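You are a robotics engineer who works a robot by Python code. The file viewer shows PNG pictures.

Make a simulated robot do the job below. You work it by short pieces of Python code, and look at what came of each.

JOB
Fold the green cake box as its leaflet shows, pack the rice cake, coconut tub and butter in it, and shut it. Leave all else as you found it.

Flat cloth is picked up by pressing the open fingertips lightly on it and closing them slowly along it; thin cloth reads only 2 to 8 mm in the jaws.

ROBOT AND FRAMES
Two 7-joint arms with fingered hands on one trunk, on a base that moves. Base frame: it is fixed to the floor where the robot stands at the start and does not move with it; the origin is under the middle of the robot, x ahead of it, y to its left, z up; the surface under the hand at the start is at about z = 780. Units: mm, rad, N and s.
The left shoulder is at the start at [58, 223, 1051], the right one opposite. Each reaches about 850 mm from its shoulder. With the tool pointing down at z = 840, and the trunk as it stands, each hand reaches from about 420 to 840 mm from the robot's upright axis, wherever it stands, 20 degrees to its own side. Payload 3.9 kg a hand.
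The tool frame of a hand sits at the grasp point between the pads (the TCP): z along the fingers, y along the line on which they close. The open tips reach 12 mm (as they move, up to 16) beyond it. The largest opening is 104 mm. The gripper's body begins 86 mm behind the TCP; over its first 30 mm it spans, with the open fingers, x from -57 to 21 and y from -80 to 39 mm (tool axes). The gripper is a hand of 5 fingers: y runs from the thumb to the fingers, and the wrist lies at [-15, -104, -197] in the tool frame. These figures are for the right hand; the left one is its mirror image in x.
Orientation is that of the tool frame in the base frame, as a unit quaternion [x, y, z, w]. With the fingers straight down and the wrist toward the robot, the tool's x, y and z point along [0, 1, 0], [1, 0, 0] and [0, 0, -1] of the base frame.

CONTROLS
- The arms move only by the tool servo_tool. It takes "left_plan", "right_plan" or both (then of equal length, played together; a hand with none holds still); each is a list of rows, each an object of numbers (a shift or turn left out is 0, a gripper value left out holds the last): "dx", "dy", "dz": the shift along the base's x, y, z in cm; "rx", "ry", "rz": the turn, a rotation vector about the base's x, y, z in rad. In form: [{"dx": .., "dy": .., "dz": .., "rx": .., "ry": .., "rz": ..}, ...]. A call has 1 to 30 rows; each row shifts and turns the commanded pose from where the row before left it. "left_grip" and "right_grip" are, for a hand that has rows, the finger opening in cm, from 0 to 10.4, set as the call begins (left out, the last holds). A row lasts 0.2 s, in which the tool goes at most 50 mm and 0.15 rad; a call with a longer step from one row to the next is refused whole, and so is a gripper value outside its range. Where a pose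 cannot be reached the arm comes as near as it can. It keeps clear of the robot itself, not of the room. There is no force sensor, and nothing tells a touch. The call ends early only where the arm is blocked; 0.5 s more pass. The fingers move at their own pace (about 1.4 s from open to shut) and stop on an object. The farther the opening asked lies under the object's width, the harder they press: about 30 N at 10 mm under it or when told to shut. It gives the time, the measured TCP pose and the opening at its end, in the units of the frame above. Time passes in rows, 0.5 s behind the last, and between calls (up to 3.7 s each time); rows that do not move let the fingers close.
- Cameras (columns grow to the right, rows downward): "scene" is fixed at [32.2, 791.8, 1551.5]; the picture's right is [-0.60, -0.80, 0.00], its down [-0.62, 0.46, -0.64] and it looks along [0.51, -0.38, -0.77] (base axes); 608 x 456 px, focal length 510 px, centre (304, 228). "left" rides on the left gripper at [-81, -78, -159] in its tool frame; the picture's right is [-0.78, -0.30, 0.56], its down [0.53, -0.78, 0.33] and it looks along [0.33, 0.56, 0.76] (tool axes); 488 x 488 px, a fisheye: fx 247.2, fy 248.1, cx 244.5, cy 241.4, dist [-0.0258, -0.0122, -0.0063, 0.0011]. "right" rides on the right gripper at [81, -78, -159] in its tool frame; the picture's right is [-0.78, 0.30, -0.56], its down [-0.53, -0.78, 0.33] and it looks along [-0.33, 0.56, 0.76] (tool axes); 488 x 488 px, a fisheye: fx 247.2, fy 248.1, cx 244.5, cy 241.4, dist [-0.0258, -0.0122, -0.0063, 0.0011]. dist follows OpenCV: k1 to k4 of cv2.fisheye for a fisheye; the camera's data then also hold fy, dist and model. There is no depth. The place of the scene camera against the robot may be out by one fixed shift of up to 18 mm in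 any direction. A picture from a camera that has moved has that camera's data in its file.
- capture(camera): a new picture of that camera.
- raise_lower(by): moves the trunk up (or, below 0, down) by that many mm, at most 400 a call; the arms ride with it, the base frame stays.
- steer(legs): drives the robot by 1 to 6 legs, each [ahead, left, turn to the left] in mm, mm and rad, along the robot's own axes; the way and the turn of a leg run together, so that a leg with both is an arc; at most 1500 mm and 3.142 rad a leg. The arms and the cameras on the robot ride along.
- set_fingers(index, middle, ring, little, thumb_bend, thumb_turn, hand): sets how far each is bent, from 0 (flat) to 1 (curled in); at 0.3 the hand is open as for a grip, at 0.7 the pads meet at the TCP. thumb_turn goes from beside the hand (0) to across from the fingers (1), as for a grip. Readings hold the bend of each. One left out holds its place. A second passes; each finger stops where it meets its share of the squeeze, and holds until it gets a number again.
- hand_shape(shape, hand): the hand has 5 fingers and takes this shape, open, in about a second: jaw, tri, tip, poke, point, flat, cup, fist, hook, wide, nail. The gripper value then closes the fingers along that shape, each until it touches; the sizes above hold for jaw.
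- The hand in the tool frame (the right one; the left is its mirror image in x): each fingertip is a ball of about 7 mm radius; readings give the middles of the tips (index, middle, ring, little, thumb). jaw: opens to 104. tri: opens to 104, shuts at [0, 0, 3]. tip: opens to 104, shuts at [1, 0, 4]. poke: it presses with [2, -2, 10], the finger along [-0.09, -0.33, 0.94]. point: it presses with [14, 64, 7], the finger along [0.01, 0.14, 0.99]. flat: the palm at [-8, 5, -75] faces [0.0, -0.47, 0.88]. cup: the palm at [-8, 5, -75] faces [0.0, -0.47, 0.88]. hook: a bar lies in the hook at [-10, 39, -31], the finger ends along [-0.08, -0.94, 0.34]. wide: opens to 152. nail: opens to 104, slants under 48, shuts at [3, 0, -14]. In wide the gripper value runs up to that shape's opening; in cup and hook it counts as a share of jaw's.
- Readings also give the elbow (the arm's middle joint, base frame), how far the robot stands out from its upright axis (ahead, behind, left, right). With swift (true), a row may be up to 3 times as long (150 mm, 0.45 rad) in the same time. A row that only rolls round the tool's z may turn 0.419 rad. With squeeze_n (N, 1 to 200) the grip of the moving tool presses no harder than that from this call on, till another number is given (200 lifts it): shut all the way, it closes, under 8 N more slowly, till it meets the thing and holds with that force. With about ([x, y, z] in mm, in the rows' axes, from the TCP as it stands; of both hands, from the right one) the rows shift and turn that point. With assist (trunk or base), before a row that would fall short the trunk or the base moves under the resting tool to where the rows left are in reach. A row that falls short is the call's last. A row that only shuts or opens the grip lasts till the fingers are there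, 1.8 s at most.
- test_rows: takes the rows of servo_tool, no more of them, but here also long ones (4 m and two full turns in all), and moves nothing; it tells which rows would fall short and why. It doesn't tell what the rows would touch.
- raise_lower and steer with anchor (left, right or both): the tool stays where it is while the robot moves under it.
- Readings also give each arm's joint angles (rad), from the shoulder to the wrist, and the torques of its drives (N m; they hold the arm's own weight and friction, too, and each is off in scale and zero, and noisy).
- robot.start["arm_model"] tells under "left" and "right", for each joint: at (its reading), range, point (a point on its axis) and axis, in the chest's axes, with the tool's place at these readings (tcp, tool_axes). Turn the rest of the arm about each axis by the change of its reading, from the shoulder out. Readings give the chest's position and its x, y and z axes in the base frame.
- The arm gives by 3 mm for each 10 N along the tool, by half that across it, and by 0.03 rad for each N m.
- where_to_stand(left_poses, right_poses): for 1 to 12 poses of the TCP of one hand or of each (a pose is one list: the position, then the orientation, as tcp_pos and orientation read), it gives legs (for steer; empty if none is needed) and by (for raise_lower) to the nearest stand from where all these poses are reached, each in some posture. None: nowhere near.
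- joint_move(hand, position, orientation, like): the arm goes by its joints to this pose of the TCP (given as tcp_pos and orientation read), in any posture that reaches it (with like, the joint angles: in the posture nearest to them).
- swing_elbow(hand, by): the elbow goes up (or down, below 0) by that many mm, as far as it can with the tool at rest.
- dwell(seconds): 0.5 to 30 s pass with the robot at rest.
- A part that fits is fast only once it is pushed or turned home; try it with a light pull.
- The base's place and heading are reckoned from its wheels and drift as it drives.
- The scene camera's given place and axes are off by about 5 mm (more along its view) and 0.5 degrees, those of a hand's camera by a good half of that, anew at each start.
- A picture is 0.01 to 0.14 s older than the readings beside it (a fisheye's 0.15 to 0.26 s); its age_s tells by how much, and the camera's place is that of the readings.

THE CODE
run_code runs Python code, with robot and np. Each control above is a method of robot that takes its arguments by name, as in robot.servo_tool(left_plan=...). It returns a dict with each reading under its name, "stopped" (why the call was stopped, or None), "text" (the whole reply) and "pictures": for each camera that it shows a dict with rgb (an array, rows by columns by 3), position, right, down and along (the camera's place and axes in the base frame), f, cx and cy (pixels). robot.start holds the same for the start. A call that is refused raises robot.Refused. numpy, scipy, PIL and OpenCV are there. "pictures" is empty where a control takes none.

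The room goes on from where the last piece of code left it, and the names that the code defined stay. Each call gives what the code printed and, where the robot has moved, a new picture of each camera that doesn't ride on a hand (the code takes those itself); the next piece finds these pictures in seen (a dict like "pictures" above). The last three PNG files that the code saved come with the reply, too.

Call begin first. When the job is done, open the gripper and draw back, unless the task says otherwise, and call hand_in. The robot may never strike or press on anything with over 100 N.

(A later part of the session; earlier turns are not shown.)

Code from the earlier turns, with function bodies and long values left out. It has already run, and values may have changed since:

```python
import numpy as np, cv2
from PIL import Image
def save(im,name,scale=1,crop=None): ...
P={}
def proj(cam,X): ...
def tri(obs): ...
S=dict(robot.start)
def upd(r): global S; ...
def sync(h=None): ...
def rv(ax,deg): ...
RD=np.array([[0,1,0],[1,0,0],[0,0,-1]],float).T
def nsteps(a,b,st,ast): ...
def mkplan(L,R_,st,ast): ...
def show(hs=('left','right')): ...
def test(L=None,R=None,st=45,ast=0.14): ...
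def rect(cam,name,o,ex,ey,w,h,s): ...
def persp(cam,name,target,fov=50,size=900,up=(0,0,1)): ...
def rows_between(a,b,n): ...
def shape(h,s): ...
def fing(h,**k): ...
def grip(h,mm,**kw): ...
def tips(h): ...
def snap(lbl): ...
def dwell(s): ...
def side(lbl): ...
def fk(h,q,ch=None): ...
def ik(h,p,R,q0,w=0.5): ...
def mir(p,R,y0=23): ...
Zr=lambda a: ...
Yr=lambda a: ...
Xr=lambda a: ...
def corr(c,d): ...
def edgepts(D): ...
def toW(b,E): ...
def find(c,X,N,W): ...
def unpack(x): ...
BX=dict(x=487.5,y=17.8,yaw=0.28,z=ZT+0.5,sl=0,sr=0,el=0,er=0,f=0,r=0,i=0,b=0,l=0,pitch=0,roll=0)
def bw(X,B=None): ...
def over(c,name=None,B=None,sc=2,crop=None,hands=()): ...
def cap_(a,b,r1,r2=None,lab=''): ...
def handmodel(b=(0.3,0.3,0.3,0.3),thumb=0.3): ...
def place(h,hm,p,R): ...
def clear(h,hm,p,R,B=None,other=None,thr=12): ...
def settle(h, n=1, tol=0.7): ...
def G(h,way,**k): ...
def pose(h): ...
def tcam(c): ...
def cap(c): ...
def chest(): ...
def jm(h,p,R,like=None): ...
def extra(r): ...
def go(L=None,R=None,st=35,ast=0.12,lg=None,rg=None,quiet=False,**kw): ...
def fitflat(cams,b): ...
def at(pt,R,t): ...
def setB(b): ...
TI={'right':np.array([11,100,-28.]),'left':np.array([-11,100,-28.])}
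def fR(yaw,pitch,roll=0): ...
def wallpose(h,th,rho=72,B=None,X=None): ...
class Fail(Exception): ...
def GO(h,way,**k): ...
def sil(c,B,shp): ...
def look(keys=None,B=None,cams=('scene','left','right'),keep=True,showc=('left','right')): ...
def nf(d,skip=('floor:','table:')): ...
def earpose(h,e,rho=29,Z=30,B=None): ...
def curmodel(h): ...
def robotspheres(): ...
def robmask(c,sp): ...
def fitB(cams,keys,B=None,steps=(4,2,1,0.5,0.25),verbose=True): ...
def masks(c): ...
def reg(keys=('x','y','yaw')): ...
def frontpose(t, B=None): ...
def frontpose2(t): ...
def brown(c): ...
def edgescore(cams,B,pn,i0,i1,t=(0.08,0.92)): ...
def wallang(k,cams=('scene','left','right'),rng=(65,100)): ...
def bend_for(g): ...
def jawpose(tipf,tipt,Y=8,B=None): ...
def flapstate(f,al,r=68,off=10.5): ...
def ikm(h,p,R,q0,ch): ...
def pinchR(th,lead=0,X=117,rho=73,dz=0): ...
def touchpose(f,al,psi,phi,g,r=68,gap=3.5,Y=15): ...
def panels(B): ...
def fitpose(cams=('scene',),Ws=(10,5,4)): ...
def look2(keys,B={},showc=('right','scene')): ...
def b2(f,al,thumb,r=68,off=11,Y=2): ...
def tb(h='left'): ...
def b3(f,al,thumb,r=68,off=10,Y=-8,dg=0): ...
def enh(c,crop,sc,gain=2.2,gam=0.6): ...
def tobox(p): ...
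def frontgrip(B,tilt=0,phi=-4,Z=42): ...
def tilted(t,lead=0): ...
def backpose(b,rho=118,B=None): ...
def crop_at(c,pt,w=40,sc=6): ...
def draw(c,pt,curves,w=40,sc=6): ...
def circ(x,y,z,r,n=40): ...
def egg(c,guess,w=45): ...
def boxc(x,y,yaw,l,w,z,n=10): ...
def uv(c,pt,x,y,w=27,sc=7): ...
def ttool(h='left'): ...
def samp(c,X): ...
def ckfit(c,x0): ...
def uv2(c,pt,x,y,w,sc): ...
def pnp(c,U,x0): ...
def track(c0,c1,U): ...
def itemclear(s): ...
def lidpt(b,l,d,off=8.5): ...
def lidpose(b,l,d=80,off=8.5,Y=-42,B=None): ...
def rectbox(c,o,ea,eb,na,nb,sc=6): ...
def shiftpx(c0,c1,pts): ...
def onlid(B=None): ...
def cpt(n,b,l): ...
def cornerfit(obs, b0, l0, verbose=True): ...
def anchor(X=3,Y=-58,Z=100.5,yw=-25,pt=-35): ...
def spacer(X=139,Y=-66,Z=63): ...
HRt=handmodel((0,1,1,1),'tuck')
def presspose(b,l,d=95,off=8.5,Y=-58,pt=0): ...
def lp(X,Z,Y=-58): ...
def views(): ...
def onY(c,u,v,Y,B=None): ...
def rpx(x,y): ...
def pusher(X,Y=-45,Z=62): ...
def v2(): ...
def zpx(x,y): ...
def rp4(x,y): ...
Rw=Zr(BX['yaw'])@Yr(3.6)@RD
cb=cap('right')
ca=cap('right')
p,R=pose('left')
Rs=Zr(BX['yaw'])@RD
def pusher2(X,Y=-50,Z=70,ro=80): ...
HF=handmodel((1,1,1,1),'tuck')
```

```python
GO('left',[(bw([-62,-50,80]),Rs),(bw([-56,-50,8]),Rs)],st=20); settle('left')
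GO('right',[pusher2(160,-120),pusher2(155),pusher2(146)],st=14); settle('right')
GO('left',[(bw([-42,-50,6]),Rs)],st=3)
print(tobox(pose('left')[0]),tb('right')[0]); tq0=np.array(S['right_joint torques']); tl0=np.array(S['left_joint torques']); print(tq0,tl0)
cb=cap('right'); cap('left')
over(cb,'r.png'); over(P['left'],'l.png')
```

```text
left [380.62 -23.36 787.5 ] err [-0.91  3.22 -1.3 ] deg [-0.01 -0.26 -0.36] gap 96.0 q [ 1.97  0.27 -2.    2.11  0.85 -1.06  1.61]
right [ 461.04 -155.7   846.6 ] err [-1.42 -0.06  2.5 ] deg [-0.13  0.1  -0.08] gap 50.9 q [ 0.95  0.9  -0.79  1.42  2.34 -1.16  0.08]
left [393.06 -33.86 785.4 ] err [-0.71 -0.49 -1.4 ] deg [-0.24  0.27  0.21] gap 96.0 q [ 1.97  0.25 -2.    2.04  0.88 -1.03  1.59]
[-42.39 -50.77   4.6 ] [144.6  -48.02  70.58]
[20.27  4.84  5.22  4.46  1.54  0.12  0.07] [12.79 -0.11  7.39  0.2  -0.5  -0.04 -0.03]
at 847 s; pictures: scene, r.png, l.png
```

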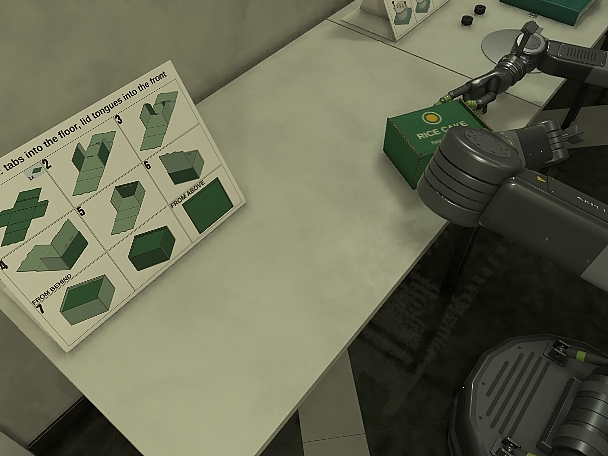

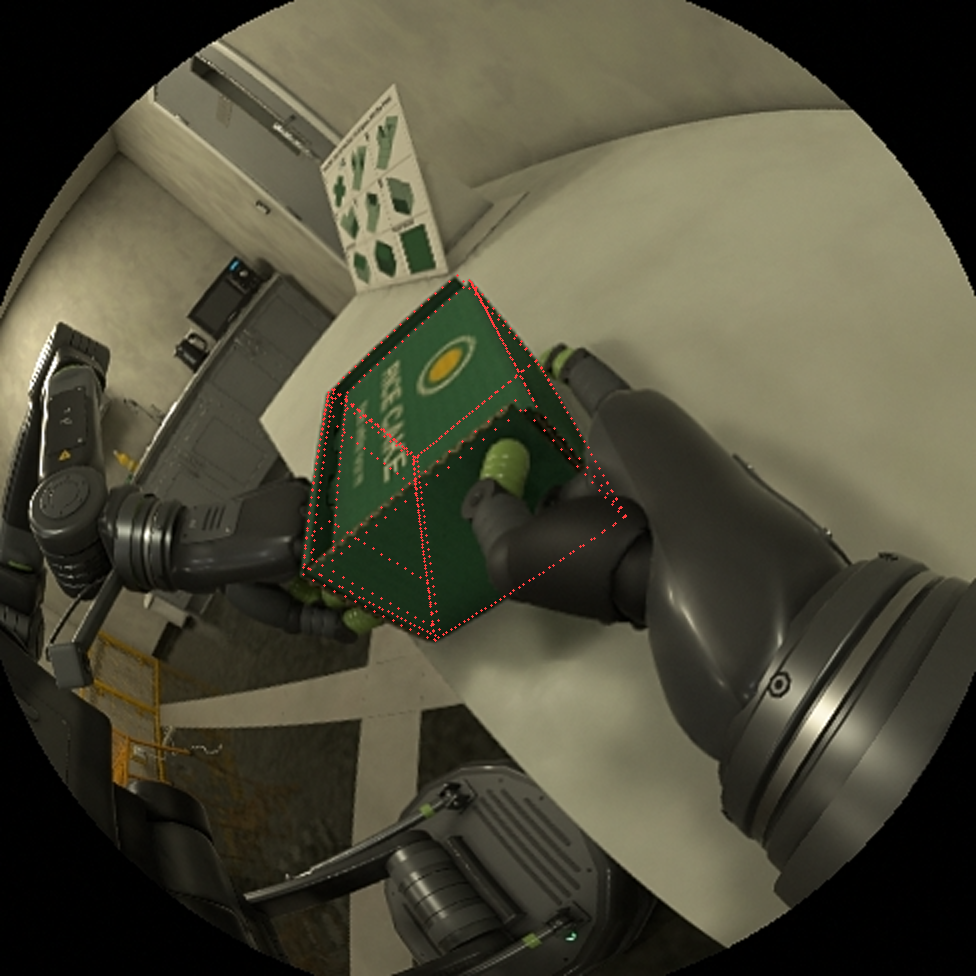

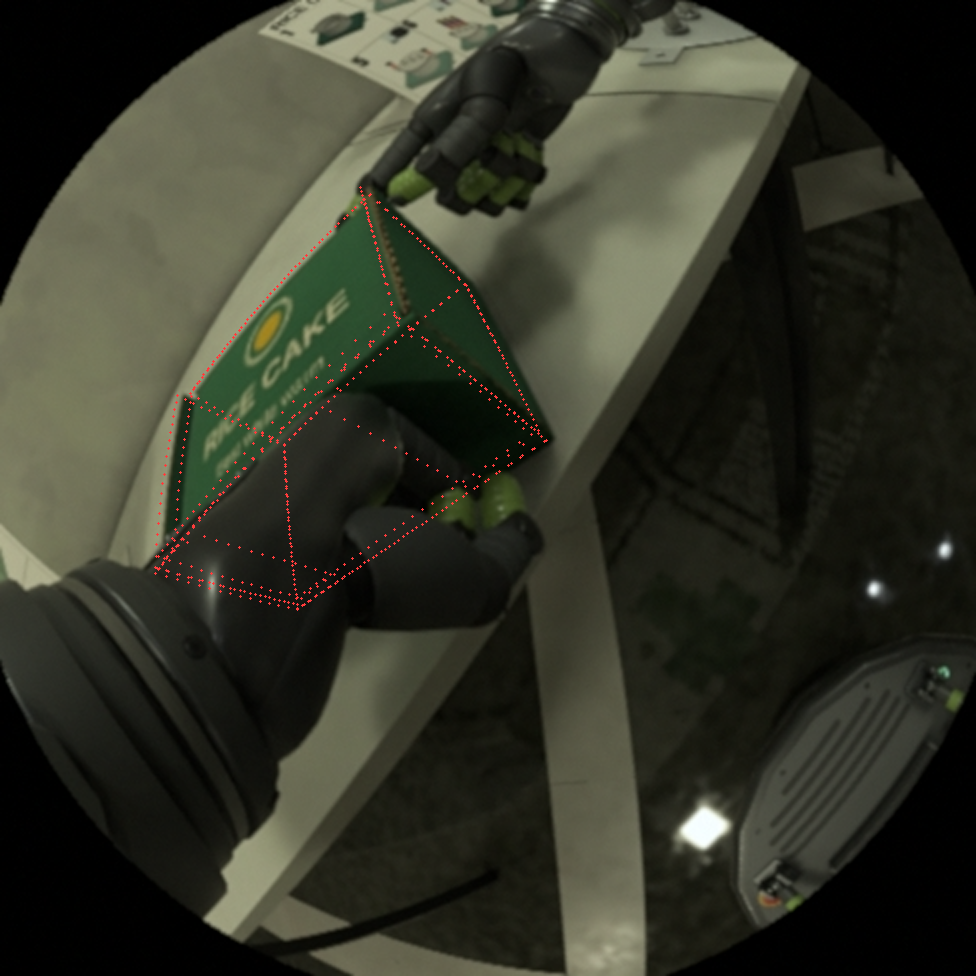

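```python
def zz():
    c=cap('right'); u=proj(c,bw([9,-15,84])).astype(int); w=proj(c,bw([130,-86,75])).astype(int)
    return np.hstack([enh(c,(u[0]-22,u[1]-35,u[0]+22,u[1]+35),7),enh(c,(w[0]-25,w[1]-35,w[0]+25,w[1]+35),7)])
ims=[zz()]
for XR,XL in ((138,-39),(133,-36),(129,-33),(126,-30)):
    go(L=[(bw([XL,-50,6]),Rs)],R=[pusher2(XR)],st=1.2,quiet=True)
    dq=np.array(S['right_joint torques'])-tq0; dl=np.array(S['left_joint torques'])-tl0
    print(XR,XL,'L',tobox(pose('left')[0]),'R tip',tb('right')[0],'dT',dq.round(1),dl.round(1),'F~',round(np.hypot(dq[5],dq[6])/0.28,1))
    ims.append(zz())
    if np.hypot(dq[5],dq[6])/0.28>17: break
Image.fromarray(np.vstack([np.hstack([ims[0],ims[1]]),np.hstack([ims[-2],ims[-1]])])).save('z.png'); save(P['right'],'r.png',2)
```

```text
138 -39 L [-37.95 -51.86   6.2 ] R tip [143.23 -49.86  71.31] dT [-1.1 -0.8 -0.7  1.1  0.1 -0.9 -0.1] [ 0.2  0.5  0.  -1.3 -0.3  0.   0.1] F~ 3.2
133 -36 L [-37.23 -51.46   5.5 ] R tip [145.38 -49.82  71.38] dT [-0.9 -1.4 -0.4  1.8  0.5 -0.9 -0.1] [ 0.9 -0.1  0.4 -1.5 -0.1  0.1 -0.1] F~ 3.3
129 -33 L [-34.4  -49.66   5.6 ] R tip [144.44 -50.65  72.25] dT [-2.  -2.6 -2.2  4.1  0.7 -2.8 -0.4] [ 1.3  0.6  2.  -3.  -0.9  0.3 -0. ] F~ 10.0
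126 -30 L [-30.91 -51.1    6.  ] R tip [142.7  -52.54  72.51] dT [-4.1 -3.2 -2.8  4.6  0.5 -3.1 -0.4] [ 1.6 -0.3  2.5 -3.6 -1.   0.6 -0.1] F~ 11.0
at 853 s; pictures: scene, z.png, r.png
```

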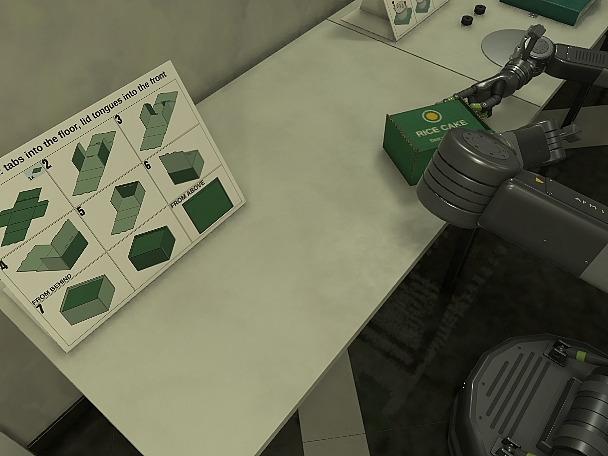

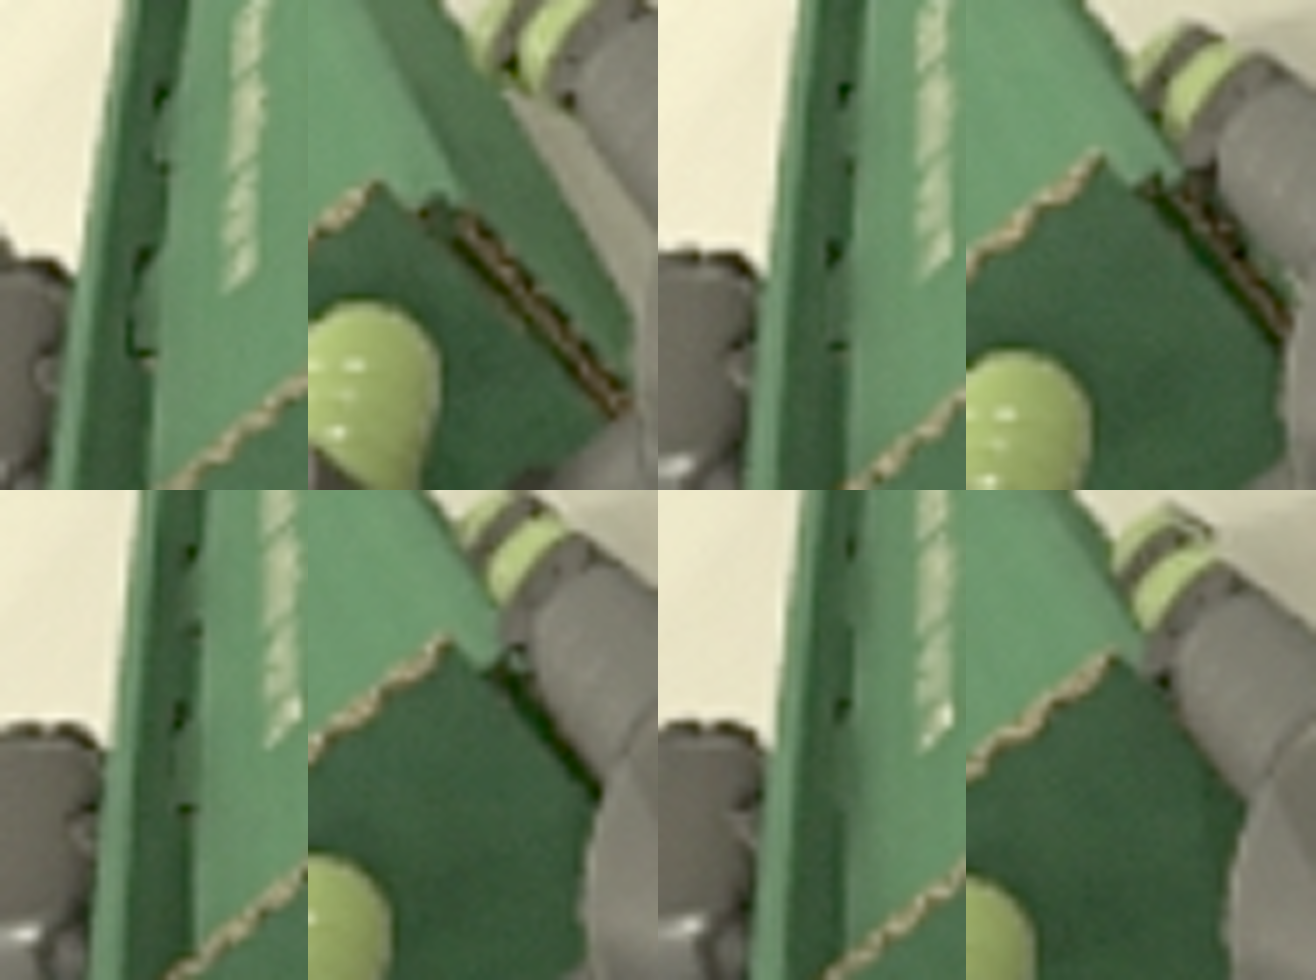

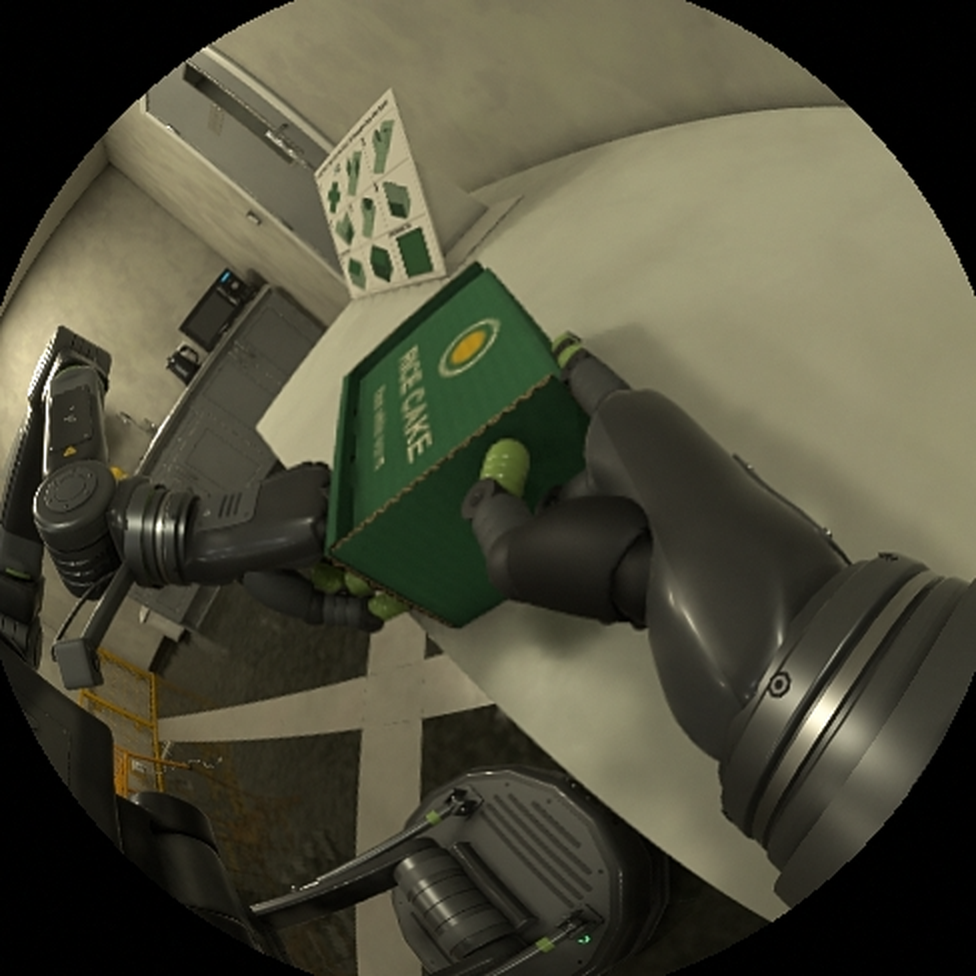

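```python
ims=[]
for XR,XL in ((123,-28),(121,-26)):
    go(L=[(bw([XL,-50,6]),Rs)],R=[pusher2(XR)],st=1.2,quiet=True)
    dq=np.array(S['right_joint torques'])-tq0; F=np.hypot(dq[5],dq[6])/0.28
    print(XR,XL,'L',tobox(pose('left')[0]),'R tip',tb('right')[0],'F~',round(F,1)); ims.append(zz())
    if F>16: break
go(R=[pusher2(150)],st=1.5,quiet=True); ims.append(zz())
go(L=[(bw([-45,-50,8]),Rs)],R=[pusher2(165)],st=3,quiet=True); dwell(2.0); ims.append(zz())
Image.fromarray(np.vstack([np.hstack([ims[0],ims[-3]]),np.hstack([ims[-2],ims[-1]])])).save('z.png'); save(P['right'],'r.png',2)
```

```text
123 -28 L [-28.15 -50.56   5.1 ] R tip [145.37 -51.99  71.93] F~ 9.9
121 -26 L [-27.68 -51.16   5.6 ] R tip [148.34 -53.71  71.96] F~ 10.0
at 864 s; pictures: scene, z.png, r.png
```

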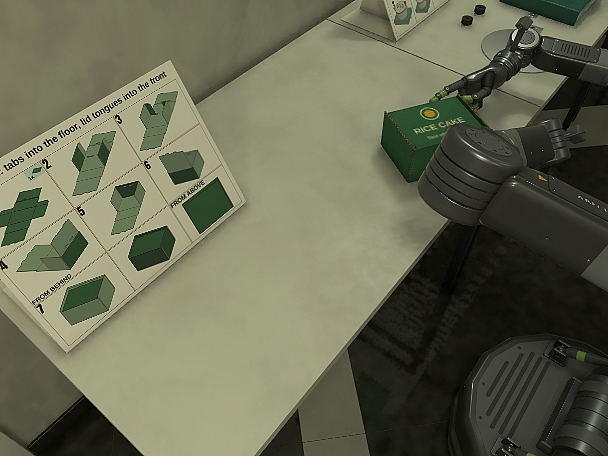

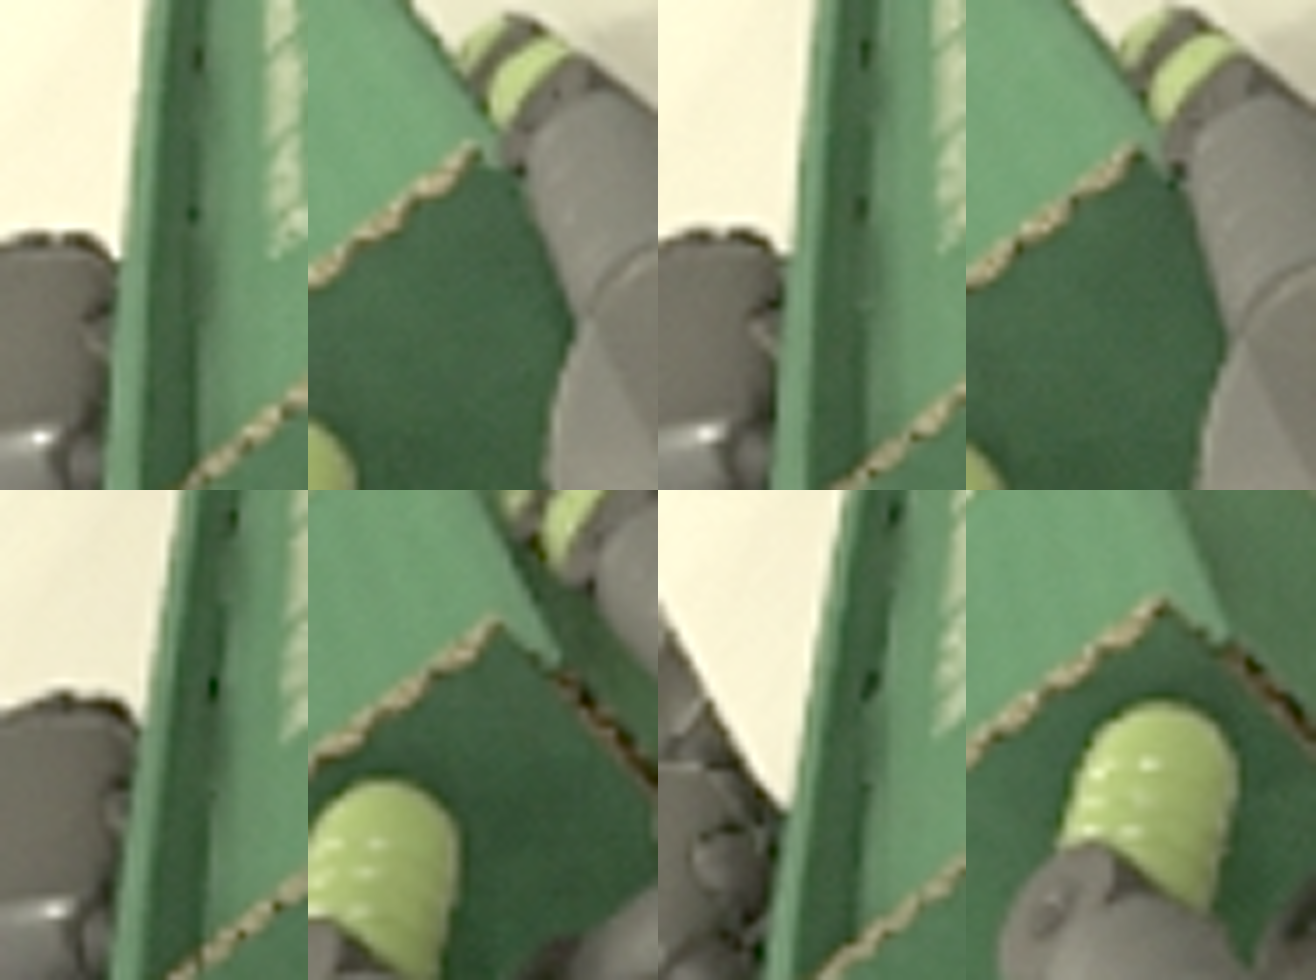

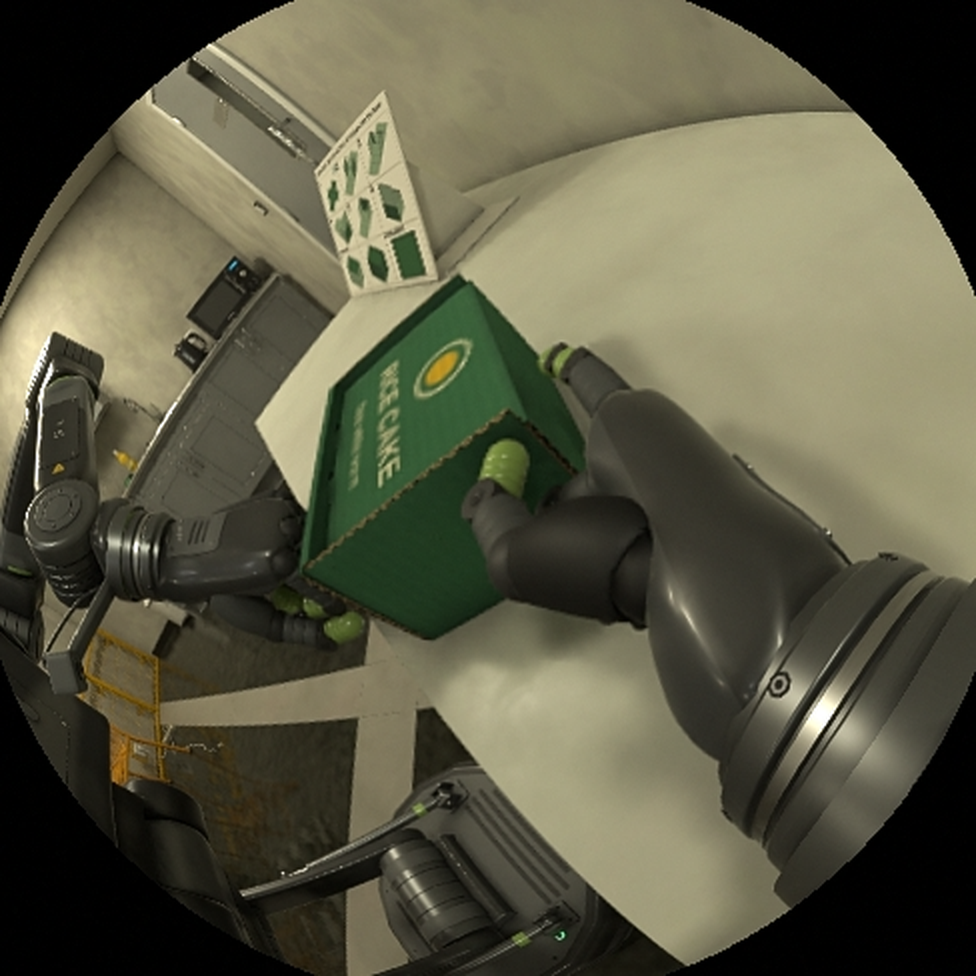

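```python
show()
print(BX)
```

```text
left [390.98 -33.14 788.4 ] err [-0.18 -1.22 -0.4 ] deg [ 0.01  0.26 -0.04] gap 96.0 q [ 1.98  0.25 -2.    2.05  0.89 -1.03  1.59]
right [ 480.44 -166.38  843.5 ] err [ 1.37 -1.53 -0.6 ] deg [0.07 0.   0.23] gap 51.1 q [ 0.99  0.85 -0.8   1.3   2.34 -1.23  0.04]
{'x': 454.75, 'y': -10, 'yaw': -28.999999999999996, 'z': 780.8, 'sl': 88.7, 'sr': 90.3, 'el': 89, 'er': 89, 'f': 89.5, 'r': 90, 'i': 91, 'b': 88, 'l': 92, 'pitch': 0, 'roll': 0}
at 864 s; pictures: none, as the robot has not moved
```

```python
pL,RL=pose('left'); pR,RR=pose('right')
print(tb('left')); print(tb('right'))
d=Zr(BX['yaw'])
wayR=[pusher2(172,-50,70),pusher2(172,-140,70),pusher2(172,-140,170)]
wayL=[(pL+d@[-15,0,5],RL),(pL+d@[-18,0,120],RL),(pL+d@[-10,20,200],RL)]
print(test(R=wayR)); print(test(L=wayL))
```

```text
[[-48.93 -57.24  65.23]
 [-51.03 -41.44  64.81]
 [-54.3  -25.93  68.89]
 [-54.47 -14.91  74.97]
 [-26.59 -69.92  28.06]]
[[ 165.56  -50.66   69.81]
 [ 145.13 -159.22   68.74]
 [ 150.44 -166.91   56.86]
 [ 155.88 -171.75   46.82]
 [ 132.22 -106.6    84.04]]
every row is in reach
right fingertips at the last pose, as now bent (base frame): [[571.0, -80.0, 950.0], [523.0, -179.0, 949.0], [526.0, -189.0, 937.0], [531.0, -195.0, 926.0], [524.0, -125.0, 964.0]]
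{'stopped': None, 'text': 'every row is in reach\nright fingertips at the last pose, as now bent (base frame): [[571.0, -80.0, 950.0], [523.0, -179.0, 949.0], [526.0, -189.0, 937.0], [531.0, -195.0, 926.0], [524.0, -125.0, 964.0]]', 'every row is in reach': '', 'right fingertips at the last pose, as now bent (base frame)': [[571.0, -80.0, 950.0], [523.0, -179.0, 949.0], [526.0, -189.0, 937.0], [531.0, -195.0, 926.0], [524.0, -125.0, 964.0]], 'pictures': {}}
every row is in reach
left fingertips at the last pose, as now bent (base frame): [[377.0, 77.0, 1047.0], [379.0, 93.0, 1045.0], [380.0, 109.0, 1050.0], [383.0, 120.0, 1055.0], [395.0, 59.0, 1008.0]]
{'stopped': None, 'text': 'every row is in reach\nleft fingertips at the last pose, as now bent (base frame): [[377.0, 77.0, 1047.0], [379.0, 93.0, 1045.0], [380.0, 109.0, 1050.0], [383.0, 120.0, 1055.0], [395.0, 59.0, 1008.0]]', 'every row is in reach': '', 'left fingertips at the last pose, as now bent (base frame)': [[377.0, 77.0, 1047.0], [379.0, 93.0, 1045.0], [380.0, 109.0, 1050.0], [383.0, 120.0, 1055.0], [395.0, 59.0, 1008.0]], 'pictures': {}}
at 864 s; pictures: scene
```

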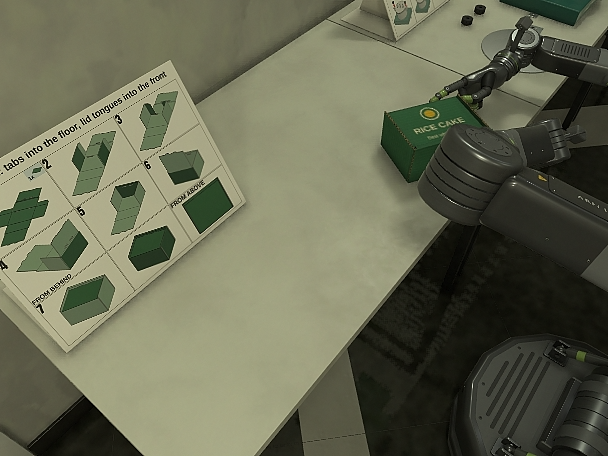

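```python
sync('left'); sync('right')
GO('right',wayR,st=25)
GO('left',wayL,st=25)
B=look(['x','y','yaw'],B=dict(x=467,y=-16,yaw=-26,b=90,l=90),showc=('scene','left','right'))
print(B)
```

```text
right [ 441.84 -244.79  942.6 ] err [ 0.27  2.16 -1.5 ] deg [ 0.06 -0.03  0.02] gap 51.1 q [ 1.05  1.09 -0.71  1.4   2.47 -1.37  0.15]
left [392.94  -9.82 988.3 ] err [ 1.02  0.97 -0.1 ] deg [0. 0. 0.] gap 96.0 q [ 2.34  0.41 -1.71  2.01  1.51 -1.14  1.19]
fit 20193 14355 {'x': 471.0, 'y': -25.2, 'yaw': -29.2}
{'x': 471, 'y': -25.25, 'yaw': -29.200000000000003, 'z': 780.8, 'sl': 88.7, 'sr': 90.3, 'el': 89, 'er': 89, 'f': 89.5, 'r': 90, 'i': 91, 'b': 90, 'l': 90, 'pitch': 0, 'roll': 0}
at 868 s; pictures: scene, s.png, l.png, r.png
```

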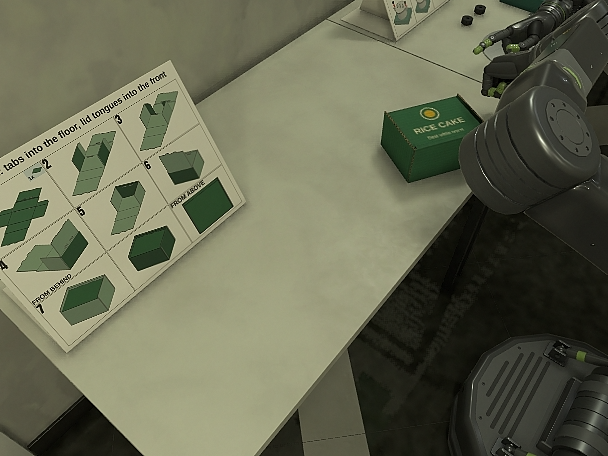

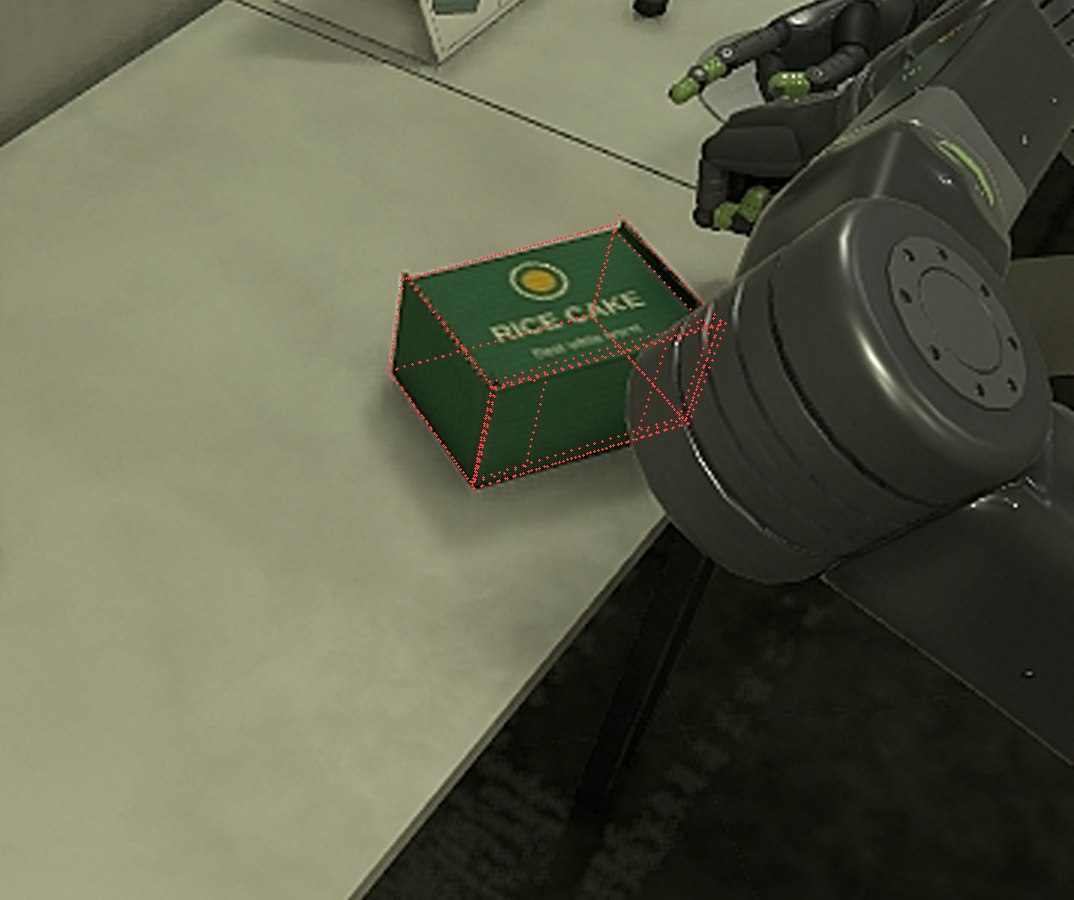

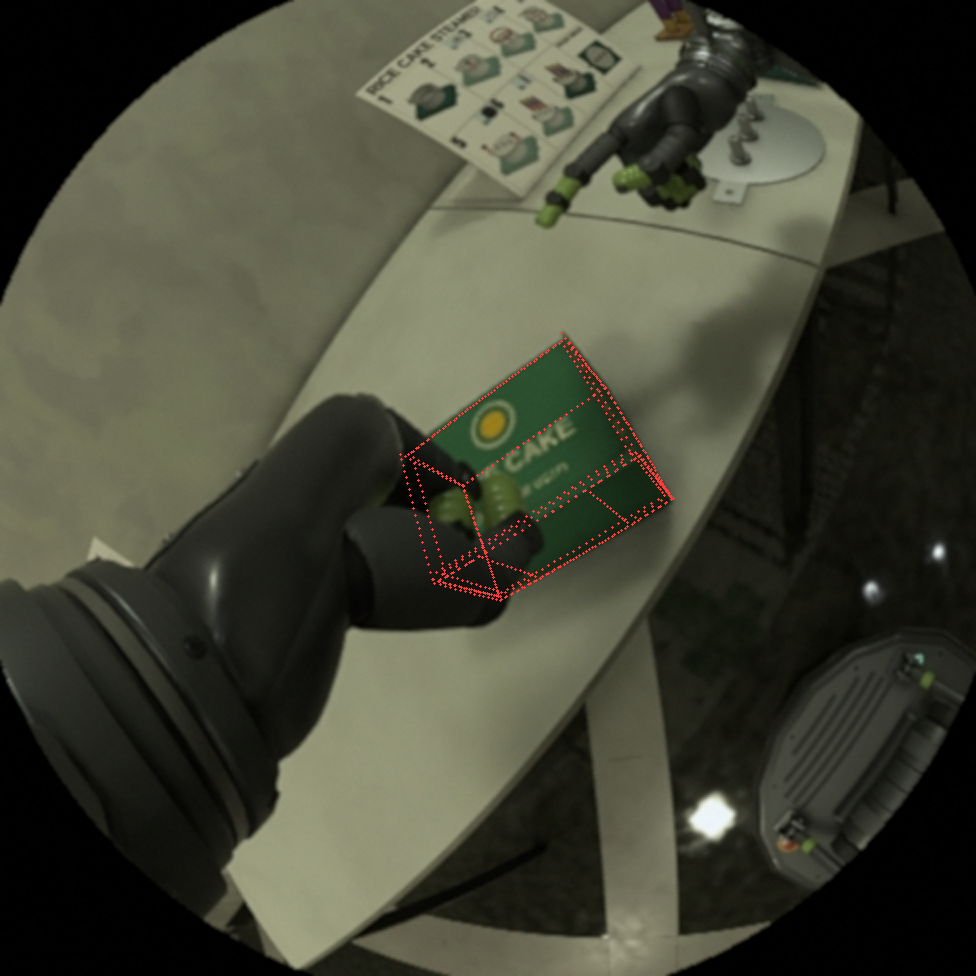

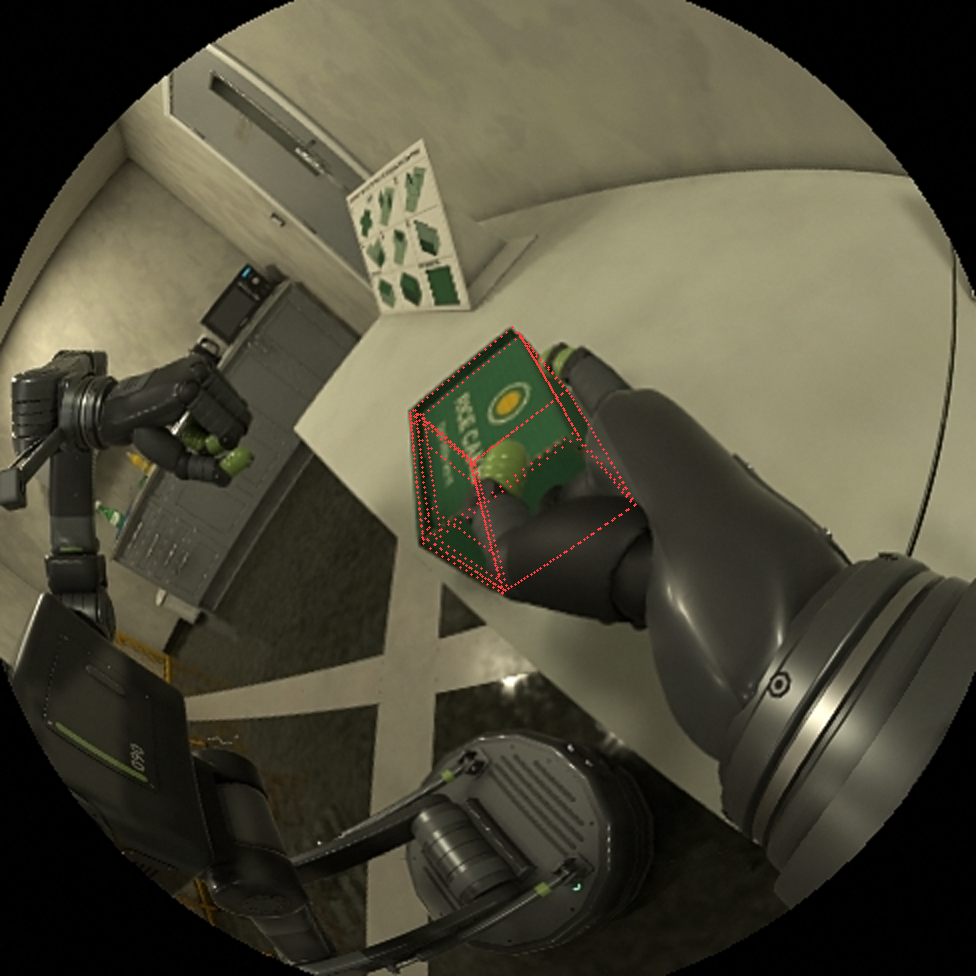

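```python
def pusher3(X,Y,Z=25,B=None,ya=75,pi=35,ro=70):
    B=B or BX
    return at(bw([X,Y,Z],B),Zr(B['yaw'])@fR(ya,pi,ro),TI['right'])
way=[pusher3(88,-150,130),pusher3(88,-125,25),pusher3(88,-100,25)]
r=test(R=way)
Bend=dict(BX,x=478,y=8,yaw=0)
r=test(R=way+[pusher3(88,-93,25,Bend)])
p,R=way[-1]
for nm,v in dict(wrist=[-15,-104,-197],cam=[81,-78,-159],c1=[-58,-52,-129],c2=[-58,41,-40],c3=[-58,41,-129]).items():
    print(nm,(p+R@v).round(),tobox(p+R@v).round())
```

```text
every row is in reach
right fingertips at the last pose, as now bent (base frame): [[518.0, -30.0, 806.0], [449.0, -108.0, 840.0], [449.0, -122.0, 832.0], [452.0, -133.0, 826.0], [463.0, -55.0, 833.0]]
every row is in reach
right fingertips at the last pose, as now bent (base frame): [[566.0, 54.0, 806.0], [544.0, -48.0, 840.0], [551.0, -60.0, 832.0], [559.0, -68.0, 826.0], [530.0, 6.0, 833.0]]
wrist [ 374. -343.  946.] [  70. -325.  165.]
cam [ 396. -249.  990.] [  44. -232.  209.]
c1 [ 391. -308.  858.] [  68. -286.   77.]
c2 [ 444. -221.  779.] [  72. -184.   -2.]
c3 [ 477. -288.  828.] [ 133. -227.   47.]
at 868 s; pictures: scene
```

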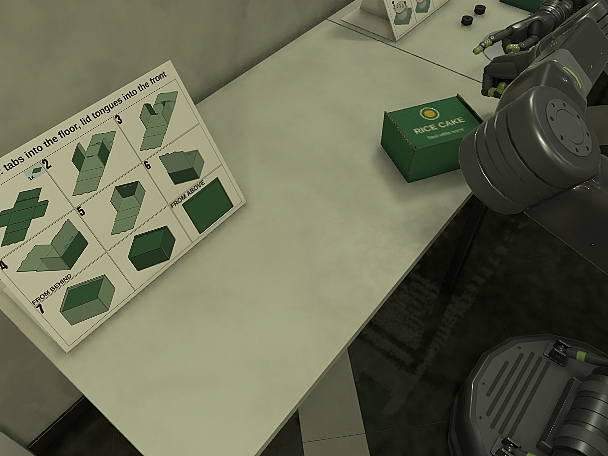

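```python
for ro in [0,30,50,70]:
  for pi in [35,45]:
    p,R=pusher3(88,-93,32,ro=ro,pi=pi)
    cs=np.array([[x,y,z] for x in (-58,24) for y in (-52,41) for z in (-129,-12)])
    W=np.array([tobox(p+R@v) for v in cs])
    tips=np.array([tobox(p+R@(pose('right')[1].T@(bw(t)-pose('right')[0]))) for t in tb('right')])
    print(ro,pi,'minZ',W[:,2].min().round(),'maxY',W[:,1].max().round(),'tips',tips.round().tolist())
```

```text
0 35 minZ 20.0 maxY -140.0 tips [[87.0, -94.0, 31.0], [82.0, -198.0, 67.0], [95.0, -204.0, 72.0], [107.0, -207.0, 76.0], [64.0, -156.0, 35.0]]
Traceback (most recent call last):
  File "code199", line 6, in <module>
    tips=np.array([tobox(p+R@(pose('right')[1].T@(bw(t)-pose('right')[0]))) for t in tb('right')])
                                                                                     ~~^^^^^^^^^
  File "code78", line 2, in tb
    def tb(h='left'): return (Zr(-BX['yaw'])@(tips(h)-bw([0,0,0])).T).T
                                              ~~~~^^^
TypeError: 'numpy.ndarray' object is not callable
at 868 s; pictures: none, as the robot has not moved
```

```python
def tips(h):
    p,R=pose(h); return np.array(S[h+'_fingertips'])@R.T+p
print(tb('right').round())
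for ro_ in [0,20,40]:
  for pi_ in [35,45]:
    p_,R_=pusher3(88,-93,32,ro=ro_,pi=pi_)
    cs_=np.array([[x,y,z] for x in (-58,24) for y in (-52,41) for z in (-129,-12)])
    W_=np.array([tobox(p_+R_@v) for v in cs_])
    tp_=np.array([tobox(p_+R_@np.array(t)) for t in S['right_fingertips']])
    r=robot.test_rows if False else None
    print(ro_,pi_,'minZ',W_[:,2].min().round(),'maxY',W_[:,1].max().round(),'tips',tp_.round().tolist())
Bend=dict(BX,x=478,y=8,yaw=0)
kw=dict(ro=30,pi=42)
way=[pusher3(88,-150,130,**kw),pusher3(88,-125,32,**kw),pusher3(88,-102,32,**kw)]
r=test(R=way+[pusher3(88,-93,32,Bend,**kw)])
```

```text
[[ 149. -132.  169.]
 [ 128. -240.  167.]
 [ 134. -248.  156.]
 [ 139. -253.  146.]
 [ 115. -188.  183.]]
0 35 minZ 20.0 maxY -140.0 tips [[87.0, -94.0, 31.0], [82.0, -198.0, 67.0], [95.0, -204.0, 72.0], [107.0, -207.0, 76.0], [64.0, -156.0, 35.0]]
0 45 minZ 30.0 maxY -122.0 tips [[87.0, -94.0, 31.0], [84.0, -191.0, 85.0], [98.0, -196.0, 90.0], [109.0, -198.0, 94.0], [64.0, -154.0, 47.0]]
20 35 minZ 3.0 maxY -137.0 tips [[87.0, -93.0, 32.0], [70.0, -198.0, 63.0], [83.0, -207.0, 64.0], [94.0, -212.0, 64.0], [53.0, -150.0, 39.0]]
20 45 minZ 16.0 maxY -126.0 tips [[87.0, -94.0, 32.0], [72.0, -191.0, 81.0], [85.0, -200.0, 82.0], [96.0, -205.0, 84.0], [53.0, -148.0, 50.0]]
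40 35 minZ -8.0 maxY -128.0 tips [[87.0, -93.0, 32.0], [58.0, -196.0, 62.0], [68.0, -206.0, 59.0], [77.0, -214.0, 56.0], [45.0, -143.0, 46.0]]
40 45 minZ 6.0 maxY -127.0 tips [[87.0, -93.0, 32.0], [60.0, -189.0, 80.0], [70.0, -200.0, 78.0], [79.0, -208.0, 76.0], [46.0, -140.0, 56.0]]
every row is in reach
right fingertips at the last pose, as now bent (base frame): [[566.0, 54.0, 812.0], [568.0, -48.0, 854.0], [582.0, -55.0, 854.0], [595.0, -59.0, 854.0], [542.0, -5.0, 829.0]]
at 868 s; pictures: scene
```

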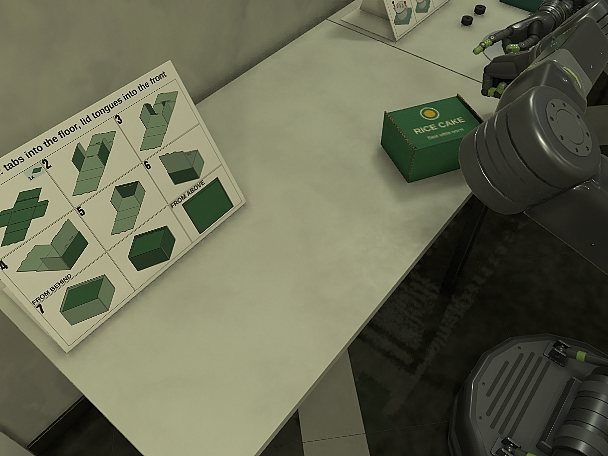

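```python
kw=dict(ro=15,pi=42)
way=[pusher3(88,-150,130,**kw),pusher3(88,-125,32,**kw),pusher3(88,-104,32,**kw)]
r=test(R=way+[pusher3(88,-93,32,Bend,**kw)])
if 'every row' in r['text']:
    GO('right',way,st=30)
    print(tb('right').round())
    B=look(['x','y','yaw'],showc=('left','right'))
```

```text
every row is in reach
right fingertips at the last pose, as now bent (base frame): [[566.0, 54.0, 812.0], [578.0, -46.0, 856.0], [593.0, -52.0, 858.0], [605.0, -53.0, 861.0], [550.0, -9.0, 825.0]]
right [ 420.65 -224.29  804.  ] err [-0.55  0.39  1.45] deg [-0.03 -0.03 -0.14] gap 51.1 q [ 1.14  1.11 -0.93  1.93  1.49 -1.25  0.13]
[[  87. -105.   33.]
 [  74. -205.   78.]
 [  87. -213.   80.]
 [  98. -218.   82.]
 [  55. -162.   47.]]
fit 22504 20643 {'x': 469.0, 'y': -23.2, 'yaw': -30.7}
at 872 s; pictures: scene, l.png, r.png
```

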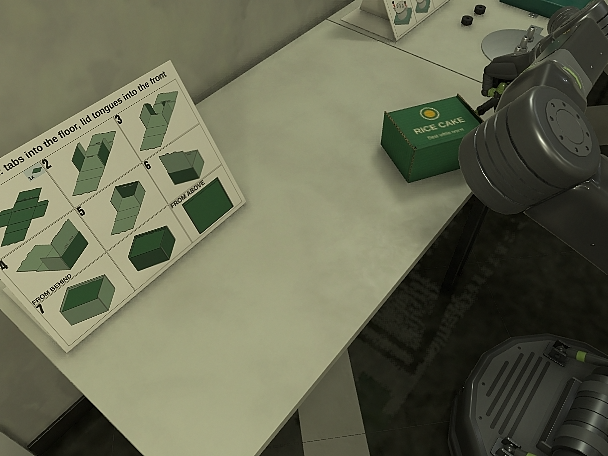

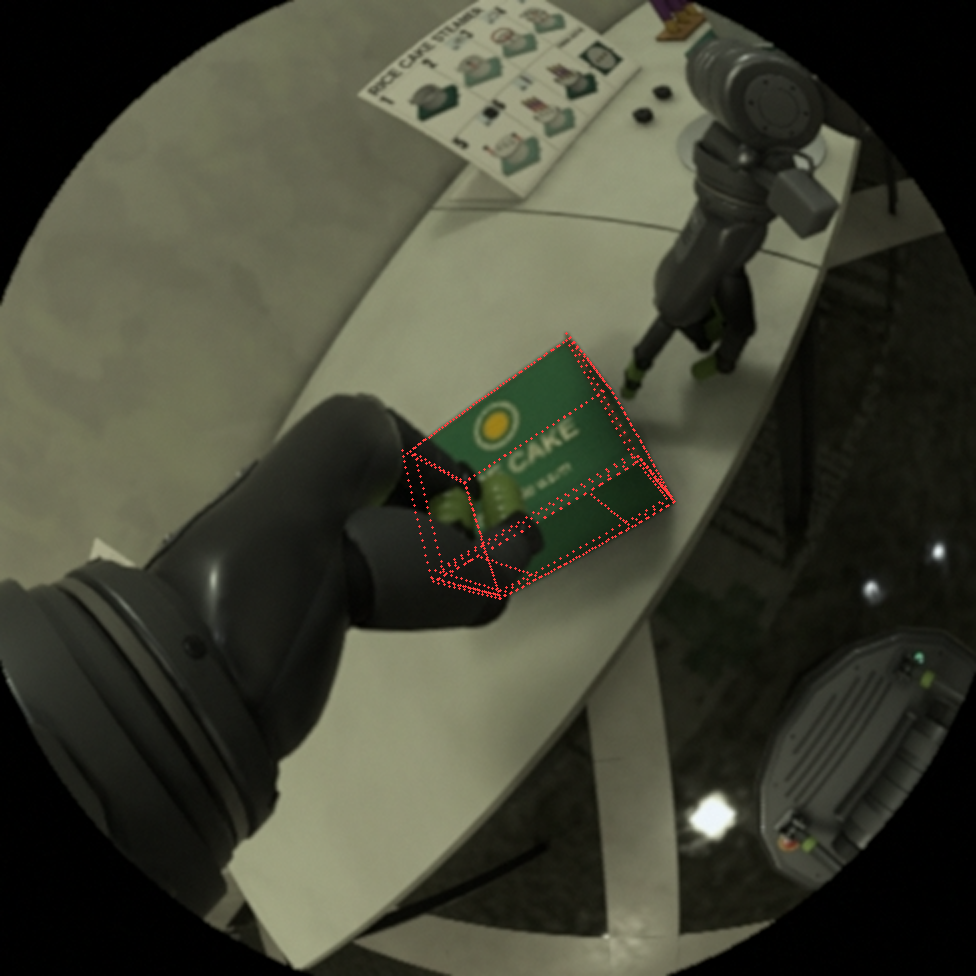

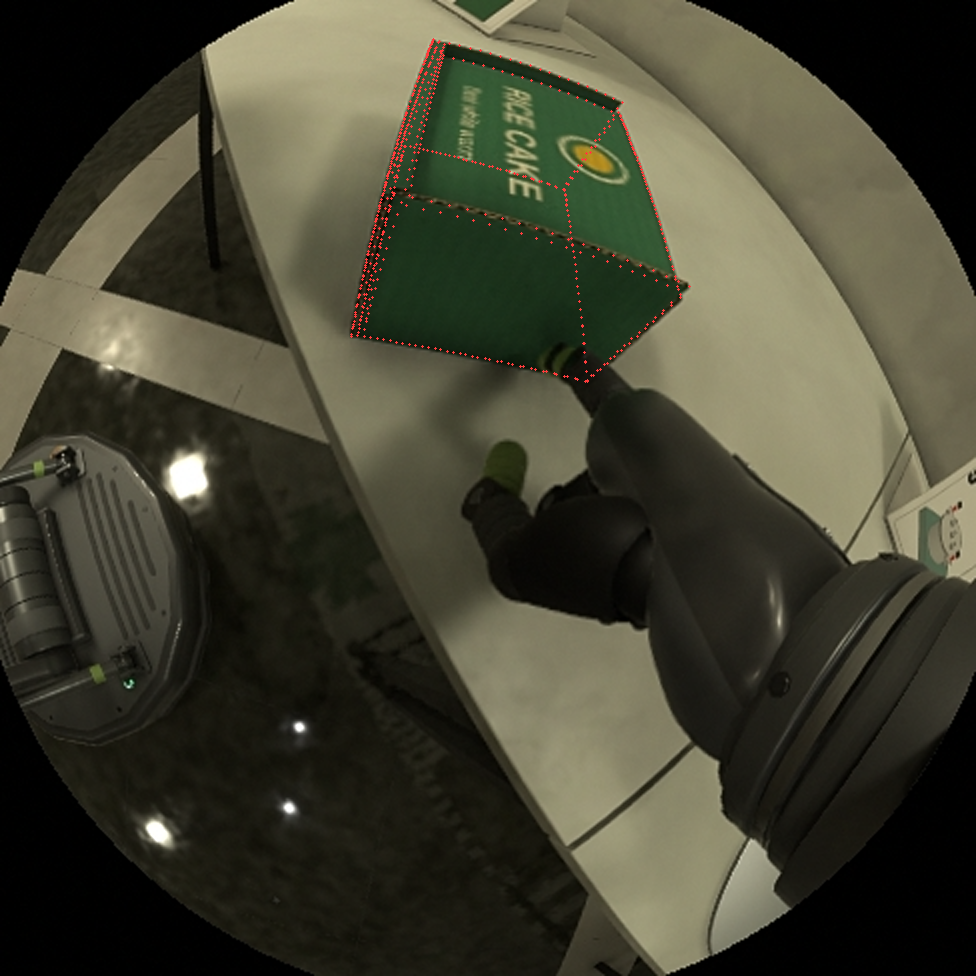

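```python
a1={c:cap(c)['rgb'].copy() for c in ('scene','left','right')}
dwell(10)
a2={c:cap(c)['rgb'].copy() for c in ('scene','left','right')}
B=look(['x','y','yaw'],showc=())
from PIL import Image
rows_=[]
for c in ('left','right'):
    d_=np.abs(a1[c].astype(int)-a2[c].astype(int)).clip(0,60)*4
    rows_.append(np.hstack([a1[c],a2[c],d_]).astype(np.uint8))
Image.fromarray(np.vstack(rows_)).save('d.png')
```

```text
fit 20803 20720 {'x': 469.2, 'y': -23.0, 'yaw': -30.5}
at 882 s; pictures: scene, d.png
```

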